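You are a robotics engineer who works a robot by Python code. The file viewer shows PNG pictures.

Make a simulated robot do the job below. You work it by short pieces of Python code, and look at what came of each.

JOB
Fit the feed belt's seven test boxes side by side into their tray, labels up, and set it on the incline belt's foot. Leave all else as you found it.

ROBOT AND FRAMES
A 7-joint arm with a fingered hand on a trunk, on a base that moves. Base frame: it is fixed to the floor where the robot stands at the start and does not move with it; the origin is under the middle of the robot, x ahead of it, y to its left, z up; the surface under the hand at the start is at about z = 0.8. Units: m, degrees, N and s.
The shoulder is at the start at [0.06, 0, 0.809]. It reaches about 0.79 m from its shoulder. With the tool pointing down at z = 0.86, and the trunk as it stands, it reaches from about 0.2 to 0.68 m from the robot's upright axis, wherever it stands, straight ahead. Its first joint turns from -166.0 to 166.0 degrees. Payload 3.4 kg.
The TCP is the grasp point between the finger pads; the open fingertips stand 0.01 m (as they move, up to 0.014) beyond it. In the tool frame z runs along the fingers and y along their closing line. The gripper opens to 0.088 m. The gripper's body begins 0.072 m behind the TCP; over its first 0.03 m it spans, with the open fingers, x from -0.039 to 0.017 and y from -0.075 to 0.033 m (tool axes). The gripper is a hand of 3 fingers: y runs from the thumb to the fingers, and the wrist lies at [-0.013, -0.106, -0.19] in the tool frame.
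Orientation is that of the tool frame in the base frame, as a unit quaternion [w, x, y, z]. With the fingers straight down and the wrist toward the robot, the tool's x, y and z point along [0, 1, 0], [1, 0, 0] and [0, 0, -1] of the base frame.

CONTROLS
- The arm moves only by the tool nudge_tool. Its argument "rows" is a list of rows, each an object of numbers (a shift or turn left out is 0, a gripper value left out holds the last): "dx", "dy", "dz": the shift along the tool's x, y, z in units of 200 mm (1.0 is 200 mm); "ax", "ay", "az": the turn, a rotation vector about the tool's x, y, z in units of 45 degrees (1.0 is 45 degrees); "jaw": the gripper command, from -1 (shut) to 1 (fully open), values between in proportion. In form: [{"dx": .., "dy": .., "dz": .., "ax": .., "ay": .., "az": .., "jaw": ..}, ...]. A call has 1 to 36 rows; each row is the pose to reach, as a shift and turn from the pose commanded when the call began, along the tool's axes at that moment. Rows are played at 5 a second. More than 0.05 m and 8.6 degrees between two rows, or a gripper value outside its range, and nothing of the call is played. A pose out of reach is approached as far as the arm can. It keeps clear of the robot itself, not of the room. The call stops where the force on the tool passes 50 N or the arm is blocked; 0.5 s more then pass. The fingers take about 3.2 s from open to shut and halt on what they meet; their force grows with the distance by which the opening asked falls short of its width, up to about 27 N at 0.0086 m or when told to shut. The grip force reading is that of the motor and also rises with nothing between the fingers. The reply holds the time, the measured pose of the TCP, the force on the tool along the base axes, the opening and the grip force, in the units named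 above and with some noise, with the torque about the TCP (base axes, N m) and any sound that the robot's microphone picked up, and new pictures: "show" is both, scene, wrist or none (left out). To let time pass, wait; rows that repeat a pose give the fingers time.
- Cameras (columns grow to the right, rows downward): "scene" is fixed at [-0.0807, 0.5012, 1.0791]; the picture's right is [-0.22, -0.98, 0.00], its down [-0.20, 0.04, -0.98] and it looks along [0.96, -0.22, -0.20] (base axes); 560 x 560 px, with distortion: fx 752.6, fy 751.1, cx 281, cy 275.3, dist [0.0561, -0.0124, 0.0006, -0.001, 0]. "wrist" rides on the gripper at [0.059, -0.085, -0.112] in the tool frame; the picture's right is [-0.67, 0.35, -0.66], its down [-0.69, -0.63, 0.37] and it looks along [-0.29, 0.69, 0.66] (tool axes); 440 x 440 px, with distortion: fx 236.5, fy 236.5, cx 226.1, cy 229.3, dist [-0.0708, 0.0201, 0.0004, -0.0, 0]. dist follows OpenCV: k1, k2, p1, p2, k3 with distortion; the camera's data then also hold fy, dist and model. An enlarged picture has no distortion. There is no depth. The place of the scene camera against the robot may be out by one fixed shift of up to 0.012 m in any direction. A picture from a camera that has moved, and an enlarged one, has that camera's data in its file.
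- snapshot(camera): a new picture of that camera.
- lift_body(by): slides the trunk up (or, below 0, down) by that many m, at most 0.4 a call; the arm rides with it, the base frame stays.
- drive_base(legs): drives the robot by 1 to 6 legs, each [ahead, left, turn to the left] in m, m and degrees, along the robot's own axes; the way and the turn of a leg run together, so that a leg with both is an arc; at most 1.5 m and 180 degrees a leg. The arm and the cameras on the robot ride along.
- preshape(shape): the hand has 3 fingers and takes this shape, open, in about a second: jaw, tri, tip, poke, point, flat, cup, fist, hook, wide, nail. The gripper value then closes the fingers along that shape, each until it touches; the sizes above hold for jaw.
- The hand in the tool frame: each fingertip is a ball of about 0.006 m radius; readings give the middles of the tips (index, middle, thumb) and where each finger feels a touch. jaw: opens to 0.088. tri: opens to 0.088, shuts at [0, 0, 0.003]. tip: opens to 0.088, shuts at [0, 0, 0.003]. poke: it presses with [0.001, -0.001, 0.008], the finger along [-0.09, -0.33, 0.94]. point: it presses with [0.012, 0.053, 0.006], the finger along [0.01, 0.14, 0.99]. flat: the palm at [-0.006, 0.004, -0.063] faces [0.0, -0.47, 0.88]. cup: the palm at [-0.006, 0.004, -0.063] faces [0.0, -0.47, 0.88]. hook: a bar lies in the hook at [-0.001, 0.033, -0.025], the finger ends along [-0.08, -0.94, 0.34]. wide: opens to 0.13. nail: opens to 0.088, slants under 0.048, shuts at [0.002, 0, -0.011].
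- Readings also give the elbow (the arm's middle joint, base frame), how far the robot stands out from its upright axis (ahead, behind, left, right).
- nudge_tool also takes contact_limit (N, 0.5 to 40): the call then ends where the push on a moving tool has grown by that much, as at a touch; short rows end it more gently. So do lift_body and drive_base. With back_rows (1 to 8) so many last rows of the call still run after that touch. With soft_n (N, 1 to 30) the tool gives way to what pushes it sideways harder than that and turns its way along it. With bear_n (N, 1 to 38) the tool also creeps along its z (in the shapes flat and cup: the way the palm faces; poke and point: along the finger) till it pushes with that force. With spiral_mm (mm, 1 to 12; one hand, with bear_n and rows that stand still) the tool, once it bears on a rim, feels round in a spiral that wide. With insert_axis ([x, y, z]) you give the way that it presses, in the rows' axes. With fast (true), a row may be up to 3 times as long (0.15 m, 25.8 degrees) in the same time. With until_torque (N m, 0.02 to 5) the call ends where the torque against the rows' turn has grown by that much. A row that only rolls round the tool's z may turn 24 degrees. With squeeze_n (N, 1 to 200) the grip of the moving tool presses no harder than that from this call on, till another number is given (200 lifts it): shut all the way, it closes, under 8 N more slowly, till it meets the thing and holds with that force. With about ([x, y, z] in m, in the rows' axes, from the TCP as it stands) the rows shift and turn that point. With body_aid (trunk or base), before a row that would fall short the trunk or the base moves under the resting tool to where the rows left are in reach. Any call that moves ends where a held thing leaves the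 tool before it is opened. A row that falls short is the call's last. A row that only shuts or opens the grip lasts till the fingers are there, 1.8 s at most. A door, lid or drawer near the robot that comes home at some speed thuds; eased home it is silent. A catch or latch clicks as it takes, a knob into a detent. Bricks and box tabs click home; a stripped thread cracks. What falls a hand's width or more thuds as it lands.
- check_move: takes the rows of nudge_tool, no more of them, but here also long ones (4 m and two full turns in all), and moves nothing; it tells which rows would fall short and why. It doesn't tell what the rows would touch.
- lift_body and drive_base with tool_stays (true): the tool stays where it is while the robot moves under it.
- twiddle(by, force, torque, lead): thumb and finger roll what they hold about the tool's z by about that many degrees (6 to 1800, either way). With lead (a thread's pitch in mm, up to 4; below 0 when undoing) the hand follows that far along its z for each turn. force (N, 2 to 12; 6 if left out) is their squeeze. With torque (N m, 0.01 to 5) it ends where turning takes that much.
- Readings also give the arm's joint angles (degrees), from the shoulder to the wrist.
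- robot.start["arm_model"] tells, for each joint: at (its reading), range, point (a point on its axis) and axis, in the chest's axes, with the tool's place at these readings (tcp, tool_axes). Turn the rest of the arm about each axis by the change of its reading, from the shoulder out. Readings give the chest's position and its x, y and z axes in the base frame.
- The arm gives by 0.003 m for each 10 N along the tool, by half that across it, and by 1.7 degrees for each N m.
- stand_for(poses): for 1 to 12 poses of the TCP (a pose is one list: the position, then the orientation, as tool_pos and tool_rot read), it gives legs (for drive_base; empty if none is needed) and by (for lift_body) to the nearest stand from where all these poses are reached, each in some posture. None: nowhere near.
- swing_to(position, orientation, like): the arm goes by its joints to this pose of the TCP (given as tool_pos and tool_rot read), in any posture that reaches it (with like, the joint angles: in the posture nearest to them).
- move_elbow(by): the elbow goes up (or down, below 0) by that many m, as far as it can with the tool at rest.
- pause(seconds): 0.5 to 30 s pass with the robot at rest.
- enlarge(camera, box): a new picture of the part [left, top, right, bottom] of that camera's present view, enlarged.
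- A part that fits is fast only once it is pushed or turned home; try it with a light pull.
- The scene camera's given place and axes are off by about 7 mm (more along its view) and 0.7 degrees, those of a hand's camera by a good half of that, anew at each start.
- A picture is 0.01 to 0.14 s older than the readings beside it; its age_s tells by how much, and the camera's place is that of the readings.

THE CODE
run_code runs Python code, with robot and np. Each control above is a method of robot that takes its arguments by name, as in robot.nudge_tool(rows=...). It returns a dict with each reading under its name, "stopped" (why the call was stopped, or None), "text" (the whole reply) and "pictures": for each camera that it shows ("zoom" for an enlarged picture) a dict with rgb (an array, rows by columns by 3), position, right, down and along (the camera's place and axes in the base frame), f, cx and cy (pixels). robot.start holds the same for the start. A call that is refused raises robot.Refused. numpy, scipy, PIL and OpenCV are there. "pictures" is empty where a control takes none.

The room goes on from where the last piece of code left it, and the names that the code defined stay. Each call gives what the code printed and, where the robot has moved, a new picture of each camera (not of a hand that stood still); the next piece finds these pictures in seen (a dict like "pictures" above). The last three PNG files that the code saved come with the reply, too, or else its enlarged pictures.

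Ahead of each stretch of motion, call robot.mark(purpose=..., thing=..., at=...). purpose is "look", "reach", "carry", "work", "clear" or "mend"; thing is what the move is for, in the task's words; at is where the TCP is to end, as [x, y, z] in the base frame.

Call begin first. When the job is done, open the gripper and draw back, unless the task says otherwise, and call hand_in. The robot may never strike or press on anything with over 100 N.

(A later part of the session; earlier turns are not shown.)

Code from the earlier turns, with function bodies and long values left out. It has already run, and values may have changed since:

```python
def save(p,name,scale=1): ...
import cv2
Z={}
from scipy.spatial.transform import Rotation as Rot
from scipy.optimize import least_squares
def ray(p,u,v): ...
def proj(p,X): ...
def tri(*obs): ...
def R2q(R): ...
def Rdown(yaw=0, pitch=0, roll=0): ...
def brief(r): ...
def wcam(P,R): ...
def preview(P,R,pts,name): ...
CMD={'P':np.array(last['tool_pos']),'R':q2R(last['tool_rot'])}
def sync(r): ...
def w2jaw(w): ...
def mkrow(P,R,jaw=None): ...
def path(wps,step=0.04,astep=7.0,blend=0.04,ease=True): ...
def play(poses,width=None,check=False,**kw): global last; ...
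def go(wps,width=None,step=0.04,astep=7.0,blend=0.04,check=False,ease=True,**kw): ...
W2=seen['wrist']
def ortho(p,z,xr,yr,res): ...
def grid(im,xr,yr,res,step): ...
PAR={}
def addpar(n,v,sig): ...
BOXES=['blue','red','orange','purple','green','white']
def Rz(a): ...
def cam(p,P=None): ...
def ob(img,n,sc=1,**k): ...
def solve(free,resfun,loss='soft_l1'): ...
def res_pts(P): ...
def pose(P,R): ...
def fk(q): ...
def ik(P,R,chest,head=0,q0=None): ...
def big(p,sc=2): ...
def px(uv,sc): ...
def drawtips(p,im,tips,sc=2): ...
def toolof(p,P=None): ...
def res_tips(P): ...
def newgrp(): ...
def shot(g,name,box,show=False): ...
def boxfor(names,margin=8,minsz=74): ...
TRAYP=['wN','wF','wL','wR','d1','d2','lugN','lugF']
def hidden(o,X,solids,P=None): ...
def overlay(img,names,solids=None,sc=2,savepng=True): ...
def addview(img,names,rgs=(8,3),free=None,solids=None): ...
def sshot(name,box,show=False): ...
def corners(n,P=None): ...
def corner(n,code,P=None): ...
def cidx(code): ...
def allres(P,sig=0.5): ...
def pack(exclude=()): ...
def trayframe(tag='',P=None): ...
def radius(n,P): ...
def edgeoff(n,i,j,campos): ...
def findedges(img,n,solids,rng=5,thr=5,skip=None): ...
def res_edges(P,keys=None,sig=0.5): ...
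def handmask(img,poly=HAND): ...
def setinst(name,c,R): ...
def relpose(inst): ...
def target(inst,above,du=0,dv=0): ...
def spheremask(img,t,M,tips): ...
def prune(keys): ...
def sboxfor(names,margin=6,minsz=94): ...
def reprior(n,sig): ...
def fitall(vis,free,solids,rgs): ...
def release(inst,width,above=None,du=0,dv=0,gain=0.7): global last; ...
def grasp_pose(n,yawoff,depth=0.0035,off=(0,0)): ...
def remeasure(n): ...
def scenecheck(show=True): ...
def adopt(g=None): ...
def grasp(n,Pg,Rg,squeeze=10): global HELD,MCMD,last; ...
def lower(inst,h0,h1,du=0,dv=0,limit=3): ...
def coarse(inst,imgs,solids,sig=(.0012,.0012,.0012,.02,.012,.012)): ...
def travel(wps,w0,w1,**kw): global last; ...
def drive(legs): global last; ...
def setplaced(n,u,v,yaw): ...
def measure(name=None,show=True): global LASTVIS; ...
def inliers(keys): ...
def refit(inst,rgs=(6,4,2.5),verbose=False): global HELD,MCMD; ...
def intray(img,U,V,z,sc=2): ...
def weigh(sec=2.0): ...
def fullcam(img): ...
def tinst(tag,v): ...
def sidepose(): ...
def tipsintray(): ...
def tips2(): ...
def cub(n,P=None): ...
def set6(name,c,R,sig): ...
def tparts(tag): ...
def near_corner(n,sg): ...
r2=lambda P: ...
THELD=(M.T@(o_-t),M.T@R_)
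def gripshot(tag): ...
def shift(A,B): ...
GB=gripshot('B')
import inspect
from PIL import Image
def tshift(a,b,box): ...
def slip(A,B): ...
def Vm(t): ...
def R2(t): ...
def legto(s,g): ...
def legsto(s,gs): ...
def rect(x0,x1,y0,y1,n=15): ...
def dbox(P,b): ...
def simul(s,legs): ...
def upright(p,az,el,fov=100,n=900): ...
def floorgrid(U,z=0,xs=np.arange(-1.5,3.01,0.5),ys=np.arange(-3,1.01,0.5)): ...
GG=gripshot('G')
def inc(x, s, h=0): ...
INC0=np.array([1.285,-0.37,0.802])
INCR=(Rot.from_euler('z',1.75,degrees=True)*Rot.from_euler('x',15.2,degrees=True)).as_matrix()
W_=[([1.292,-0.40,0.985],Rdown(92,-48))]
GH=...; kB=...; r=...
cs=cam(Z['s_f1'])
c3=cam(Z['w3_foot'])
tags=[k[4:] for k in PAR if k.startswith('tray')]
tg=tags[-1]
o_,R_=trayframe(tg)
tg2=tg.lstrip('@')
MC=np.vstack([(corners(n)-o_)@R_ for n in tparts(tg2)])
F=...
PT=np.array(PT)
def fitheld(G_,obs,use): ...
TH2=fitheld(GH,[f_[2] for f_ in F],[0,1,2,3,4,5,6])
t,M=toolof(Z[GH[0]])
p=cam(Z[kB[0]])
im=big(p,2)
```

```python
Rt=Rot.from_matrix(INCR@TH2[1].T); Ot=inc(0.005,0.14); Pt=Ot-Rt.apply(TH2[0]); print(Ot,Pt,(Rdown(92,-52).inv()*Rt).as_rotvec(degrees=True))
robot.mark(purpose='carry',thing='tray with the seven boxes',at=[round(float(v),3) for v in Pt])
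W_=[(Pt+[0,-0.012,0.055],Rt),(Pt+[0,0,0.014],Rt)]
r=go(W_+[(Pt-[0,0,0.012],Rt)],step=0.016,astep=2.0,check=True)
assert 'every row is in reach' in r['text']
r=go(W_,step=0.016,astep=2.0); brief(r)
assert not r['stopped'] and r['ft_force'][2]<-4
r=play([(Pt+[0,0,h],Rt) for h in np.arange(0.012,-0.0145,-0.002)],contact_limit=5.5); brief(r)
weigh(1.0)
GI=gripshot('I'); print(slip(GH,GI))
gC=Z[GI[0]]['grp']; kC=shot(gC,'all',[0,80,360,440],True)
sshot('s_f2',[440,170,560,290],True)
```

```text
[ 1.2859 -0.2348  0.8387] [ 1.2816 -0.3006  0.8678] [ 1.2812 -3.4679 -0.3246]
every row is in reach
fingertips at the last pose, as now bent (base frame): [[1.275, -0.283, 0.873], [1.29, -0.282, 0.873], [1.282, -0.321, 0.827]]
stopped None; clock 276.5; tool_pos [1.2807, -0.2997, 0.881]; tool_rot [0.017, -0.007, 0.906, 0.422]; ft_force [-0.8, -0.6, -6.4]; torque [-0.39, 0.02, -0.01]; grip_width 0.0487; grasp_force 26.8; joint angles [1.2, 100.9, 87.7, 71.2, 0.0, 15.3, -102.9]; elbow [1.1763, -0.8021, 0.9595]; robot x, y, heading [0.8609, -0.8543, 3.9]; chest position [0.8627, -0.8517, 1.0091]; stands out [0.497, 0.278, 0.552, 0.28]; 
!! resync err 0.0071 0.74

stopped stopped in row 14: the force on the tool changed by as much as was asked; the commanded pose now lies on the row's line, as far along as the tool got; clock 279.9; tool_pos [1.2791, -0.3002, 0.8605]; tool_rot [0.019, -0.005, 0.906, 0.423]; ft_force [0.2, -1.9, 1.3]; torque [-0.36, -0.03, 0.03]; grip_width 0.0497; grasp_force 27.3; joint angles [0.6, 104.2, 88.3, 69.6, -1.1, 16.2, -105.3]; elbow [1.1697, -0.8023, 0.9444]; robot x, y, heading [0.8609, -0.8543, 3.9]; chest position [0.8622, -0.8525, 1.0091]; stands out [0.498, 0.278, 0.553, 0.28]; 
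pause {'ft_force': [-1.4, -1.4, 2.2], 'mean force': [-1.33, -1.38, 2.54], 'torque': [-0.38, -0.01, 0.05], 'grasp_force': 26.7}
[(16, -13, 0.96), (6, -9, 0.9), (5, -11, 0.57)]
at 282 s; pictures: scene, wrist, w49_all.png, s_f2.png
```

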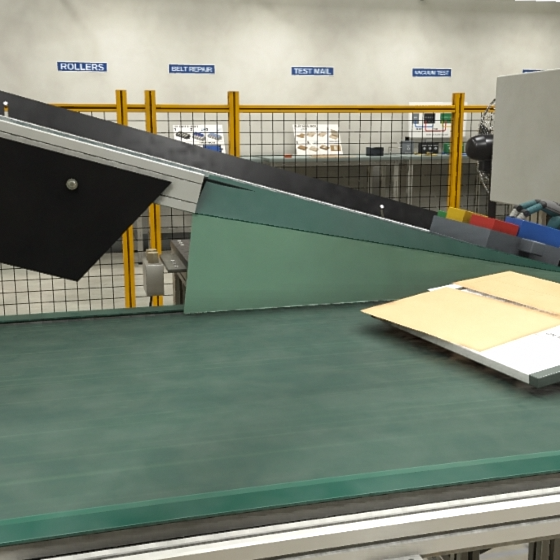

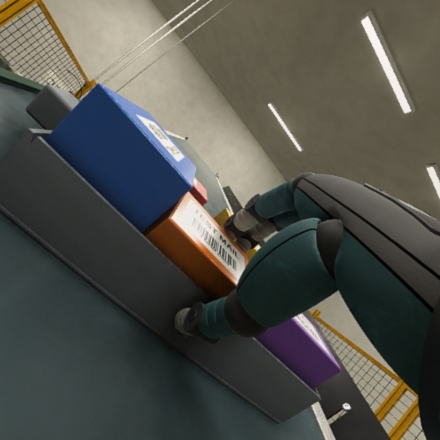

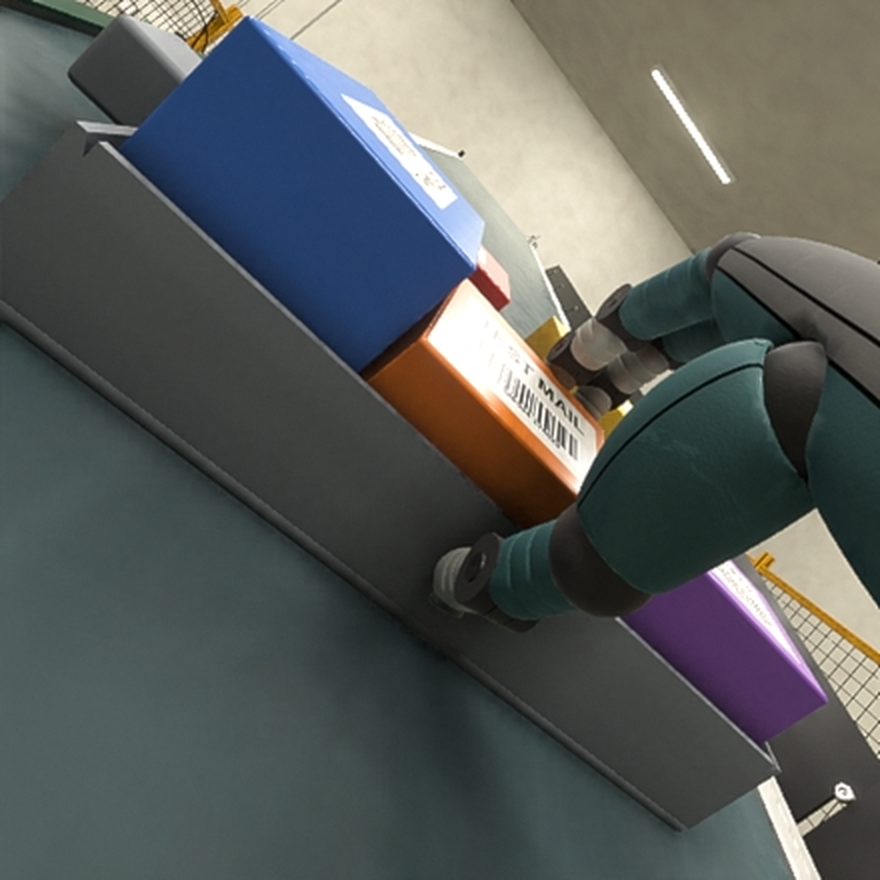

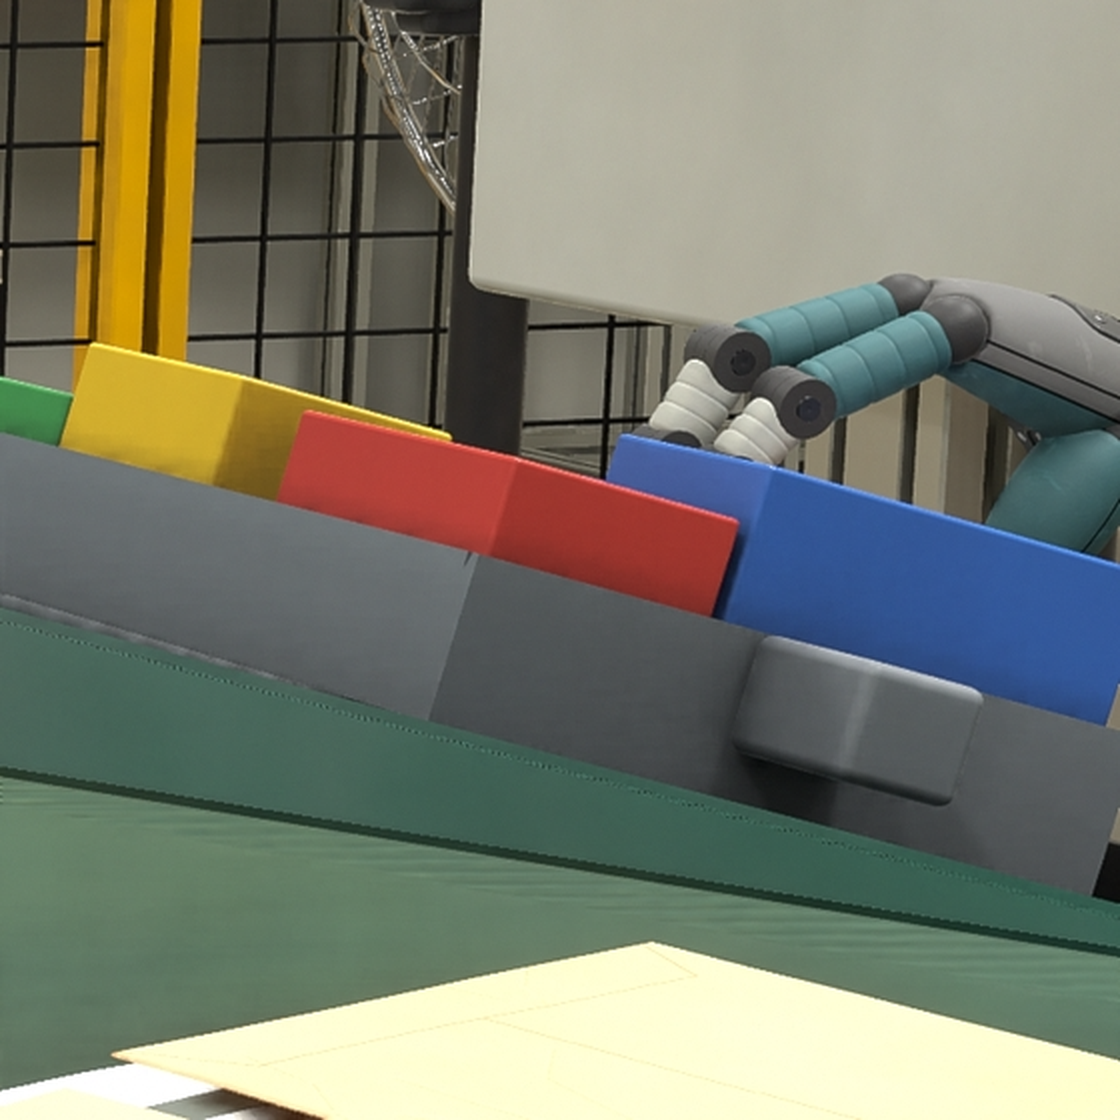

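```python
P0=CMD['P'].copy(); R0_=CMD['R']
robot.mark(purpose='clear',thing='tray with the seven boxes',at=[1.32,-0.43,1.02])
r=robot.nudge_tool(rows=[dict(jaw=float(w2jaw(w))) for w in (0.045,0.05,0.056,0.067)]); last=r; brief(r); print(r.get('touch'),r['fingertips']); print([l for l in r['text'].split('\n') if 'sound' in l or 'heard' in l])
GJ=gripshot('J')
gD=Z[GJ[0]]['grp']; kD=shot(gD,'all',[0,80,360,440],True)
Image.fromarray(upright(cam(Z[kD]),92,0,100)['rgb']).save('u1.png')
sshot('s_f3',[420,160,560,300],True)
```

```text
stopped None; clock 285.6; tool_pos [1.2803, -0.2995, 0.8622]; tool_rot [0.019, -0.006, 0.904, 0.426]; ft_force [0.5, 0.5, 0.1]; torque [-0.01, 0.0, 0.04]; grip_width 0.0658; grasp_force 0.0; joint angles [0.5, 104.8, 88.9, 69.4, -1.2, 16.4, -105.8]; elbow [1.1705, -0.7996, 0.9409]; robot x, y, heading [0.8609, -0.8543, 3.9]; chest position [0.8628, -0.8523, 1.0093]; stands out [0.498, 0.278, 0.561, 0.28]; 
None [[0.0049, 0.0399, 0.0036], [-0.009, 0.0391, 0.0021], [-0.0001, -0.0395, 0.0025]]
[]
at 286 s; pictures: scene, wrist, w50_all.png, u1.png, s_f3.png
```

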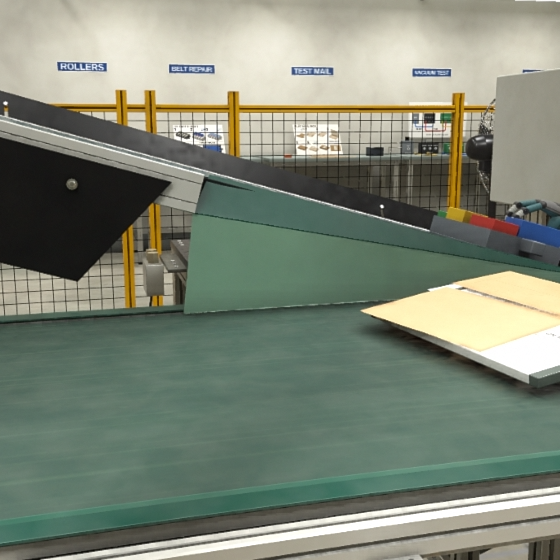

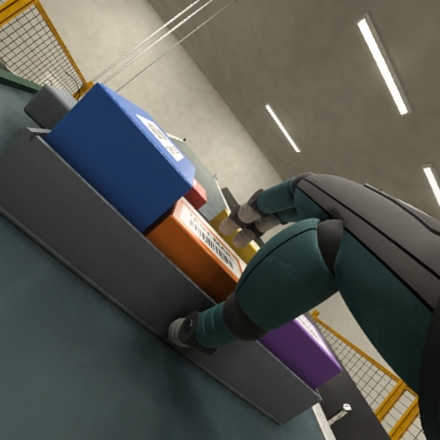

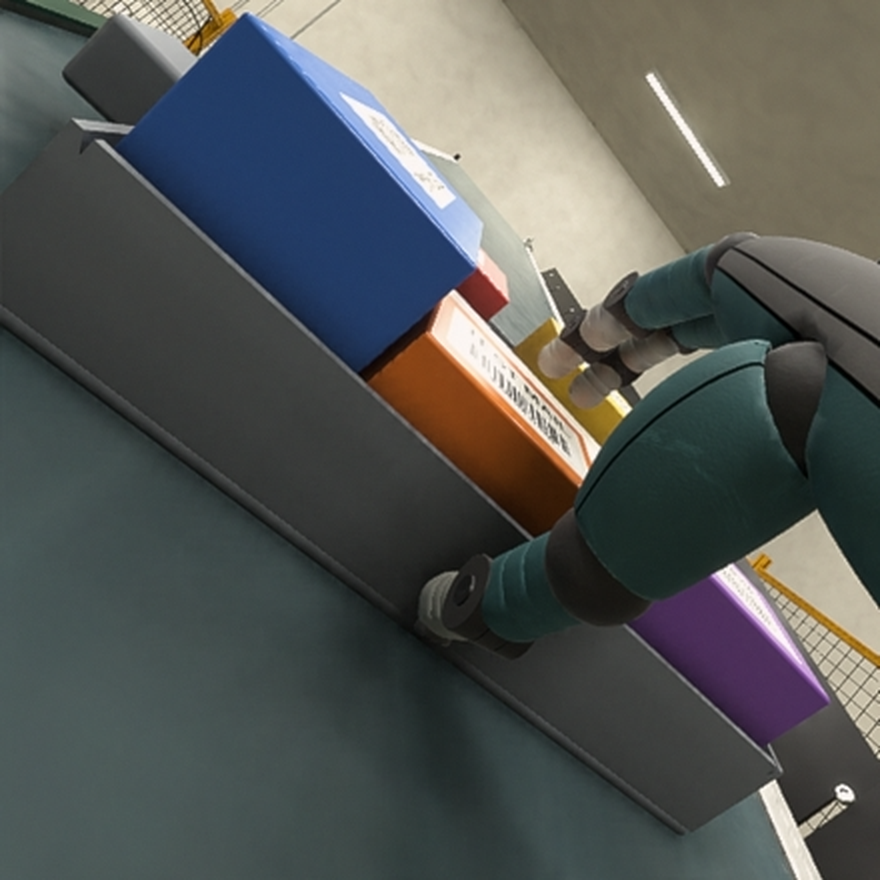

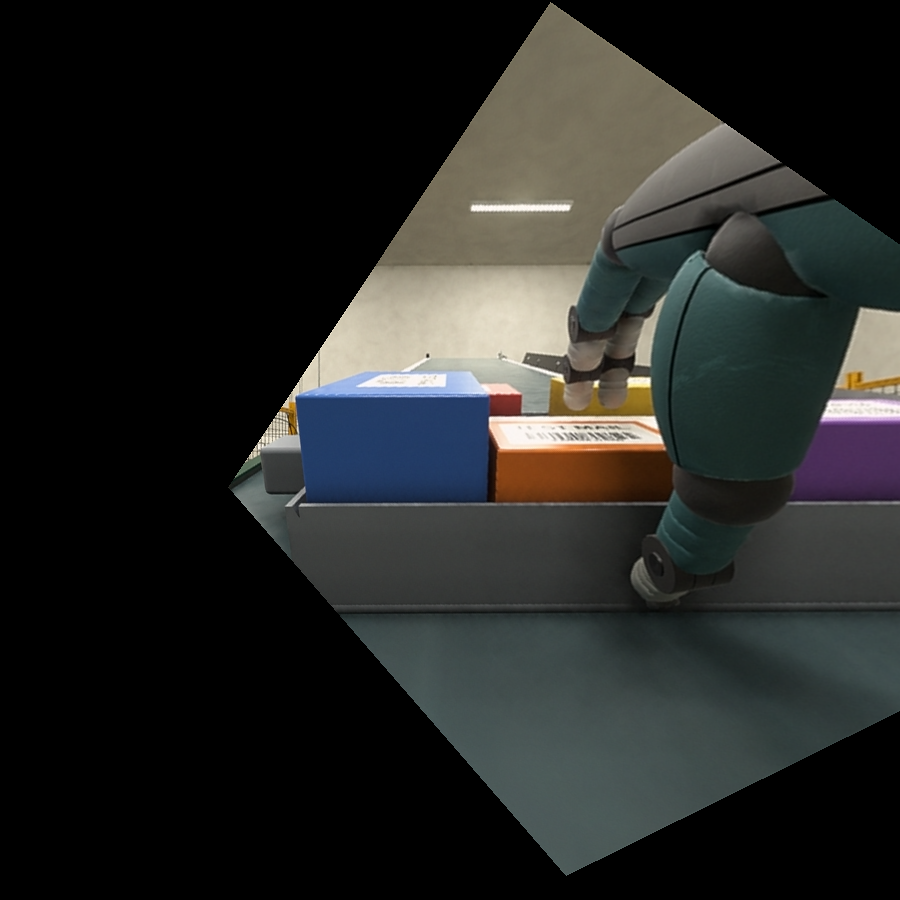

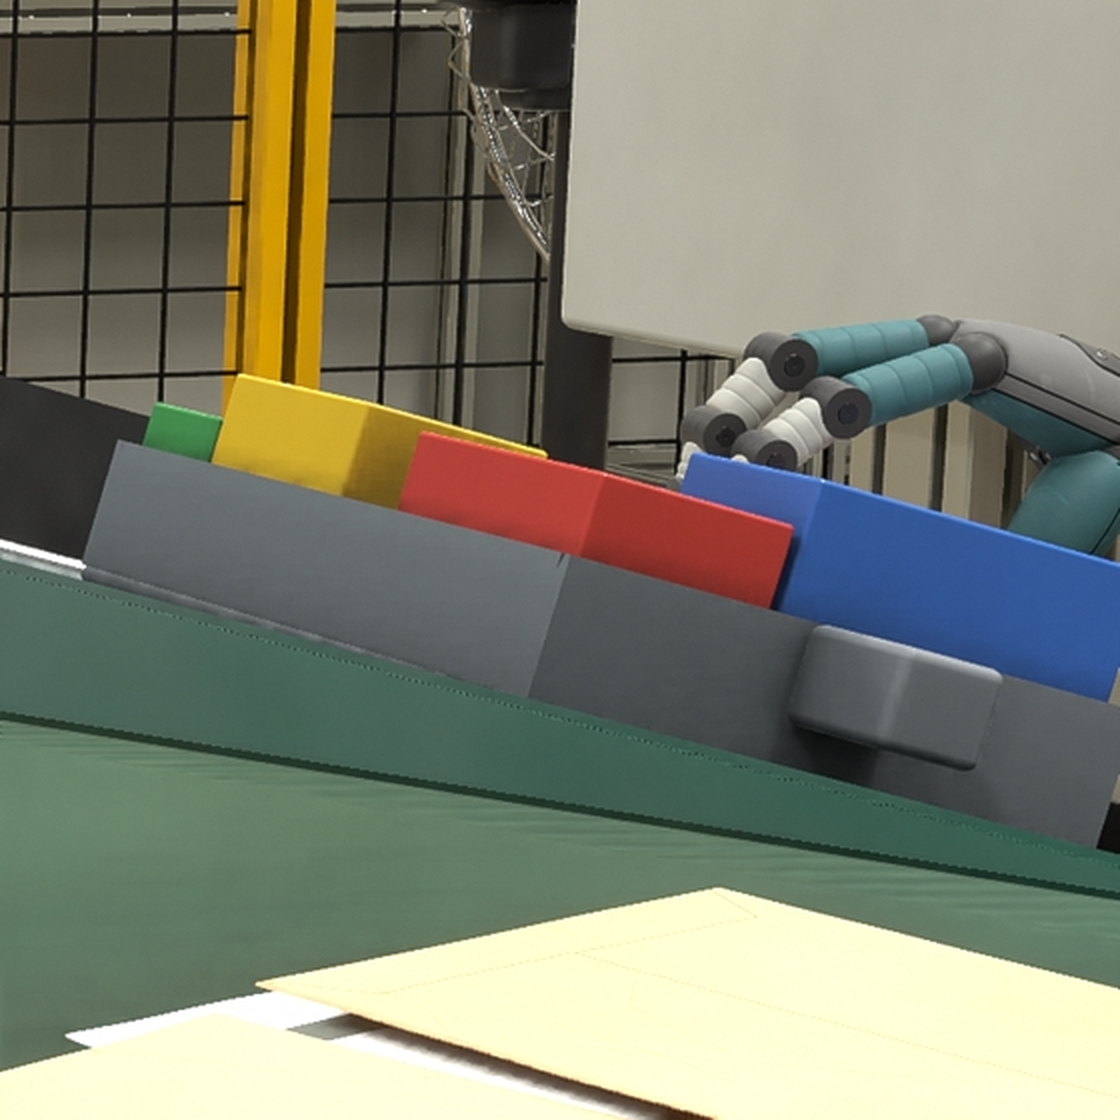

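```python
W_=[(P0+INCR@[0,-0.009,0.06],R0_),([1.32,-0.42,1.0],Rdown(88,-6))]
ps=path(W_,step=0.025,astep=6,blend=0.02)
rows=[]
for P,R in ps:
    h=(P-P0)@INCR[:,2]; rows.append(mkrow(P,R,float(np.interp(h,[0.05,0.10],[w2jaw(0.067),1.0]))))
c=robot.check_move(rows=rows); print(c['text'])
assert 'every row is in reach' in c['text']
robot.mark(purpose='clear',thing='tray with the seven boxes',at=[1.32,-0.42,1.0])
r=robot.nudge_tool(rows=rows); last=r; sync(r); brief(r)
gE=newgrp(); kE=shot(gE,'all',[0,0,440,440]); c_=cam(Z[kE])
uv=proj(c_,(Ot-[0,0,0.006])+MC@INCR.T); lo,hi=uv.min(0)-15,uv.max(0)+15; m=(lo+hi)/2; s_=min((hi-lo).max()/2,220); m=np.clip(m,s_,440-s_)
kE2=shot(gE,'tray',[*(m-s_),*(m+s_)],True)
sshot('s_f4',[420,160,560,300],True)
```

```text
every row is in reach
fingertips at the last pose, as now bent (base frame): [[1.318, -0.383, 1.001], [1.332, -0.383, 1.001], [1.32, -0.462, 0.993]]
stopped None; clock 288.6; tool_pos [1.322, -0.4223, 0.999]; tool_rot [0.002, 0.02, 0.998, 0.057]; ft_force [-0.2, -0.4, -0.3]; torque [-0.01, -0.03, -0.01]; grip_width 0.088; grasp_force 0.0; joint angles [-8.3, 46.9, 47.0, 58.8, -1.2, 52.9, -48.5]; elbow [1.1205, -0.782, 1.1706]; robot x, y, heading [0.8609, -0.8543, 3.9]; chest position [0.8628, -0.8523, 1.0093]; stands out [0.541, 0.278, 0.46, 0.28];
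at 289 s; pictures: scene, wrist, w51_tray.png, s_f4.png
```

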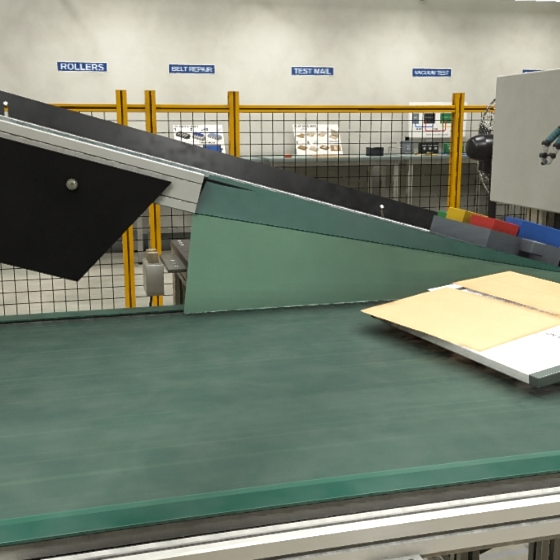

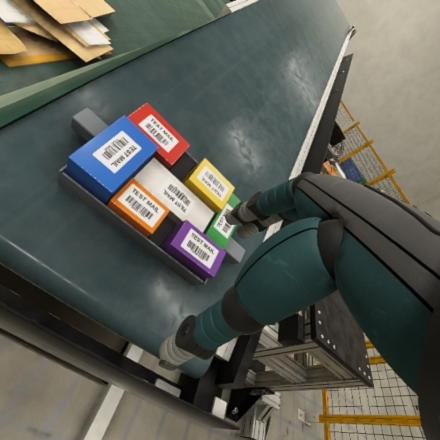

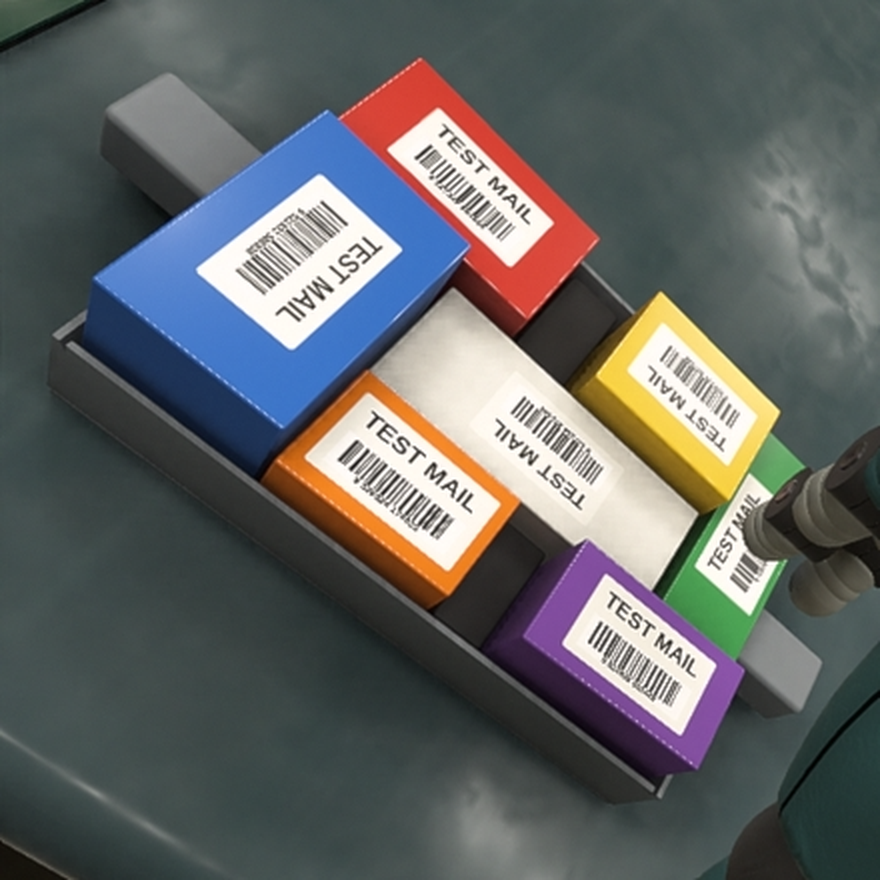

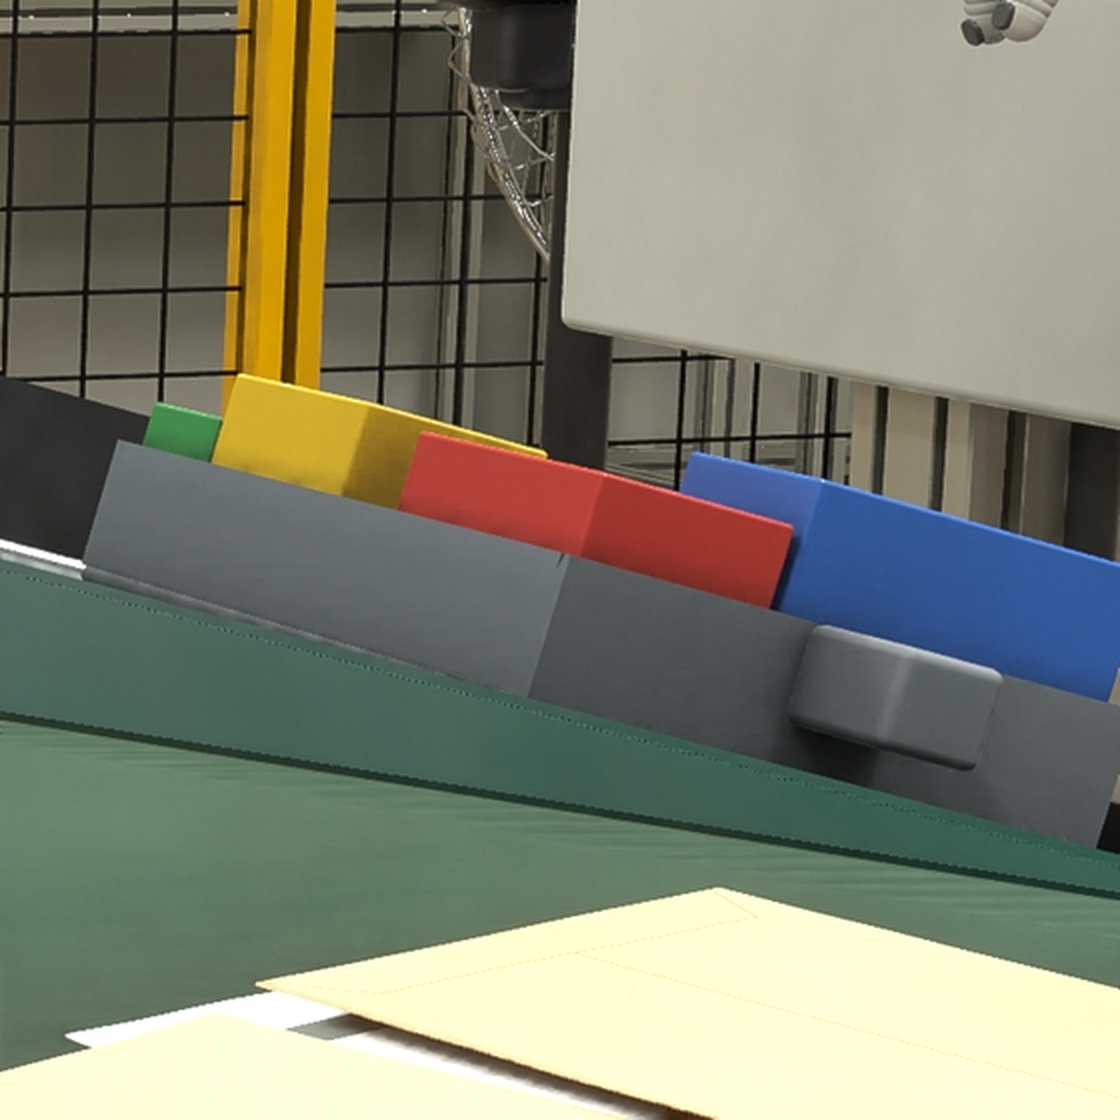

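```python
a_,b_=cam(Z[kD]),cam(Z[kE2])
pp={'rimL':((75,119),(52,335)),'rimR':((782,771),(660,798)),'blueNL':((248,13),(94,277)),'blueNR':((478,268),(280,428)),'purpleNR':((831,705),(697,768)),'orangeNL':((427,330),(273,466)),'orangeFL':((453,289),(368,369)),'yellowNL':((553,319),(597,371))}
Q={}
for k,(u,v) in pp.items():
    X,e=tri((a_,u[0]/2-.25,u[1]/2-.25),(b_,v[0]/2-.25,v[1]/2-.25)); Q[k]=(X-INC0)@INCR; print(k,(Q[k]*1000).round(1),e)
o0=(Q['rimL']+Q['rimR'])/2-[0,-0.0794,0.0378]; print('tray origin in incline frame',o0.round(4))
for k in Q: print(k,((Q[k]-o0)*1000).round(1))
for b in BOXES:
    try: print(b,'model top',round(float(((corners(b+'@T1')-o_)@R_)[:,2].max()*1000),1))
    except Exception as e: print(b,e)
robot.pause(seconds=5); sshot('s_f5',[420,160,560,300])
print('tray shift px',tshift('s_f3','s_f5',(40,180,300,330)))
now=robot.snapshot(camera='scene')['pictures']['scene']
Image.fromarray(np.hstack([np.asarray(robot.start['pictures']['scene']['rgb']),np.asarray(now['rgb'])]).astype('uint8')).save('cmp.png')
Image.fromarray(np.hstack([ortho(cam(W2),0.83,(0.5,1.1),(-0.4,0.3),0.0012),ortho(cam(Z[kE]),0.83,(0.5,1.1),(-0.4,0.3),0.0012)])).save('u1.png')
```

```text
rimL [-110.2   59.5   33. ] [0.0005, 0.0005]
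rimR [117.8  61.5  33.2] [0.0001, 0.0001]
blueNL [-106.    65.6   64.6] [0.0004, 0.0004]
blueNR [-50.7  65.   65.1] [0.0008, 0.0008]
purpleNR [113.8  67.6  56.7] [0.001, 0.001]
orangeNL [-47.4  62.2  49.5] [0.0002, 0.0002]
orangeFL [-47.  105.5  51.3] [0.001, 0.001]
yellowNL [ -0.6 162.3  61.3] [0.0057, 0.0057]
tray origin in incline frame [ 0.0038  0.1399 -0.0047]
rimL [-114.   -80.4   37.7]
rimR [114.  -78.4  37.9]
blueNL [-109.8  -74.3   69.2]
blueNR [-54.5 -74.9  69.8]
purpleNR [110.  -72.3  61.4]
orangeNL [-51.2 -77.7  54.2]
orangeFL [-50.8 -34.4  56. ]
yellowNL [-4.4 22.4 66. ]
blue model top 69.7
red model top 57.4
orange model top 53.3
purple model top 61.6
green model top 49.6
white model top 45.3
yellow model top 61.4
tray shift px (0, 0, 1.0)
at 294 s; pictures: scene, wrist, cmp.png, u1.png
```

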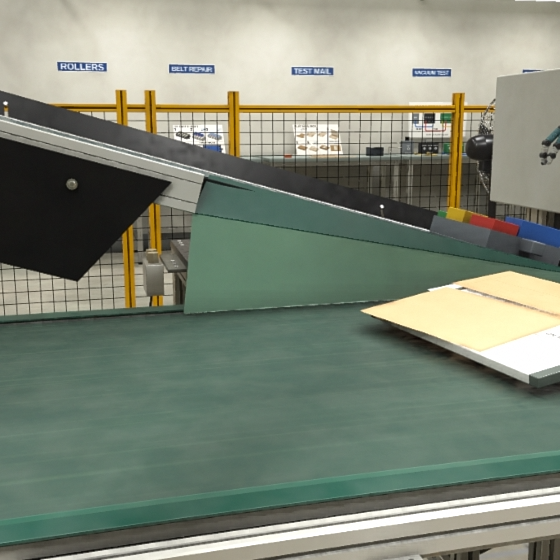

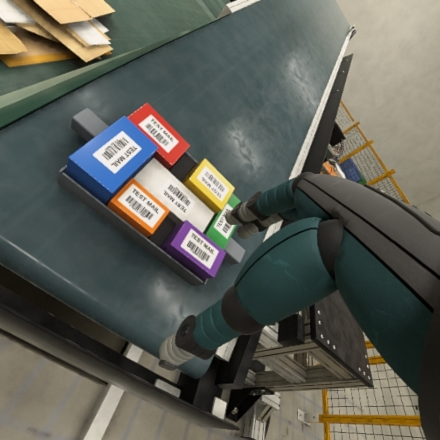

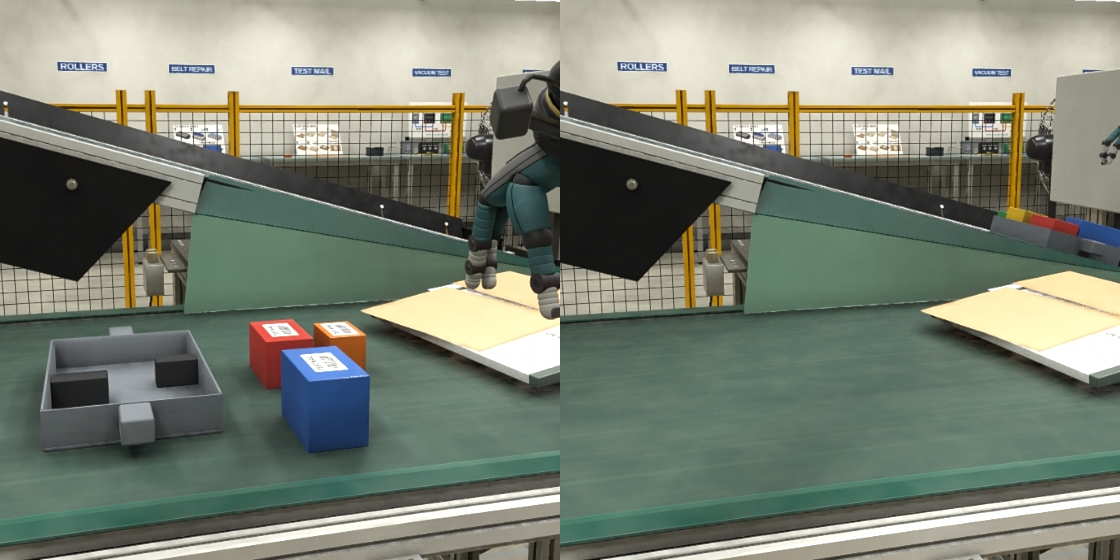

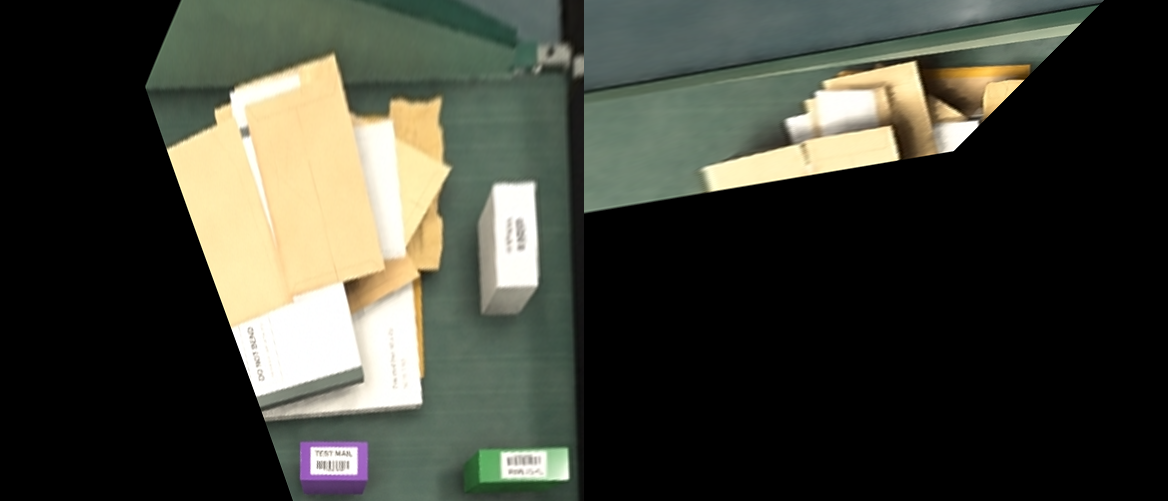

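```python
kO=shot(gE,'or',[100,170,176,246],True)
save(Z[GJ[1]],'jb.png',2)
print({k:np.round(PAR[k],4) for k in PAR if 'orange' in k or k in('tdim','zb') or 'blue' in k})
```

```text
{'zb': array([0.8007]), 'blue': array([0.5622, 0.3166, 0.0293, 0.0937, 0.0566, 0.0654]), 'orange': array([0.7236, 0.2513, 0.0275, 0.0622, 0.0426, 0.049 ]), 'tdim': array([0.2206, 0.1507, 0.0376, 0.0021, 0.0031, 0.0018]), 'orange@g': array([0.7248, 0.2516, 0.8251, 0.0246, 0.    , 0.    ]), 'orange@w11': array([0.6732, 0.4373, 0.8641, 0.0268, 0.1268, 0.0041]), 'orange@w12': array([ 0.6683,  0.4373,  0.8767,  0.0286,  0.0213, -0.0042]), 'orange@w13': array([ 0.6668,  0.4385,  0.8327, -0.0313, -0.0454, -0.0312]), 'orange@w14': array([0.6682, 0.4373, 0.8305, 0.0282, 0.001 , 0.0053]), 'orange@p': array([0.6676, 0.436 , 0.8295, 0.0381, 0.    , 0.    ]), 'blue@g': array([0.5622, 0.3166, 0.8334, 0.0293, 0.    , 0.    ]), 'blue@w32': array([ 0.6083,  0.4602,  0.8978, -1.5337, -0.0028, -0.0005]), 'blue@w33': array([ 0.6064,  0.4611,  0.838 , -1.5408, -0.0048, -0.0087]), 'blue@p': array([ 0.6055,  0.4598,  0.8377, -1.5327,  0.    ,  0.    ]), 'orange@o1': array([0.6694, 0.432 , 0.8528, 0.0261, 0.19  , 0.0277])}
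at 294 s; pictures: w51_or.png, jb.png
```

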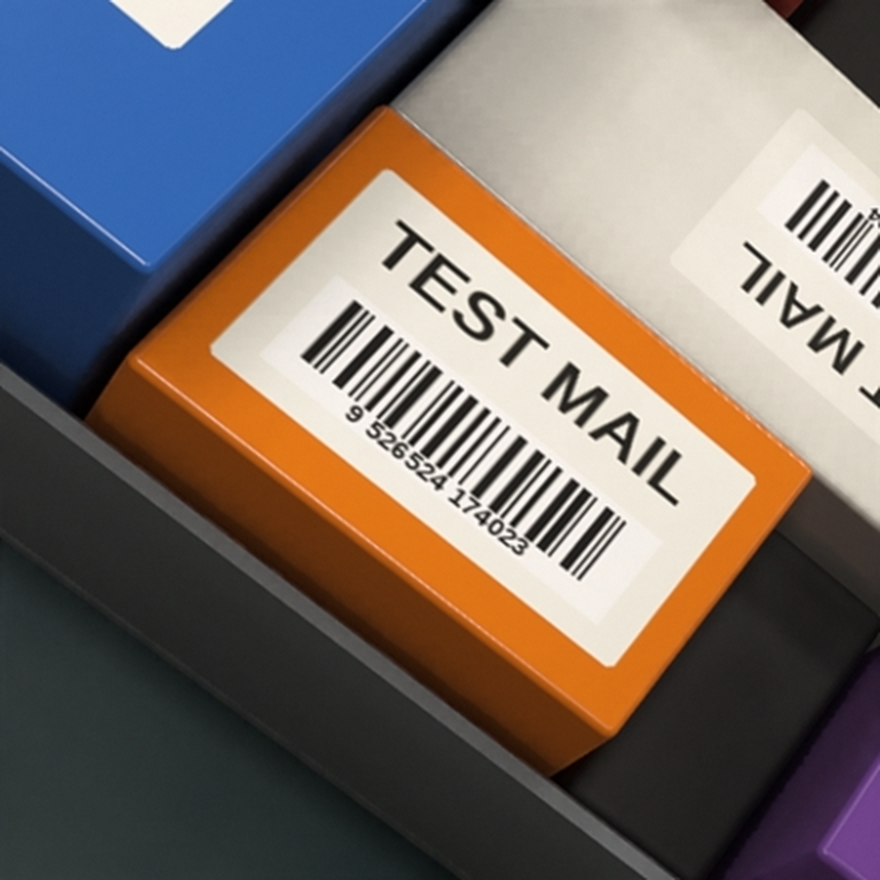

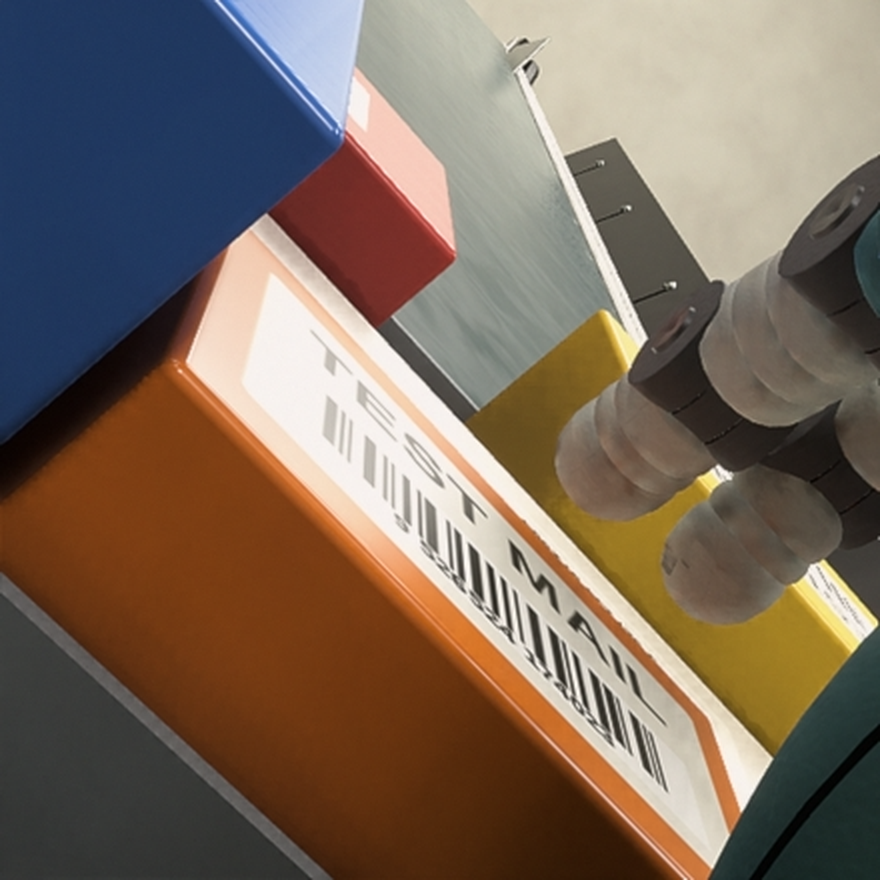

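```python
a_,b_=cam(Z[GJ[1]]),cam(Z[kO])
for k,(u,v) in {'labFL':((273,273),(386,167)),'labNL':((243,387),(208,352)),'labFR':((686,716),(758,480)),'boxNL':((178,364),(132,355)),'boxFL':((249,229),(386,103)),'boxFR':((707,714),(813,470)),'blueNR':((343,140),(148,270))}.items():
    X,e=tri((a_,u[0]/2-.25,u[1]/2-.25),(b_,v[0]/2-.25,v[1]/2-.25)); print(k,(((X-INC0)@INCR-o0)*1000).round(1),e)
```

```text
labFL [-46.7 -39.4  54.2] [0.0005, 0.0005]
labNL [-46.3 -69.8  53.8] [0.0003, 0.0003]
labFR [  5.4 -38.7  53.9] [0.0003, 0.0003]
boxNL [-51.  -75.2  53.4] [0.0006, 0.0006]
boxFL [-50.6 -33.4  54.1] [0.0013, 0.0013]
boxFR [  9.5 -32.9  54.2] [0.0001, 0.0001]
blueNR [-54.2 -74.3  69.3] [0.0005, 0.0005]
at 294 s; pictures: none, as the robot has not moved
```

Request:
hand_in()

```text
Handed in.
```

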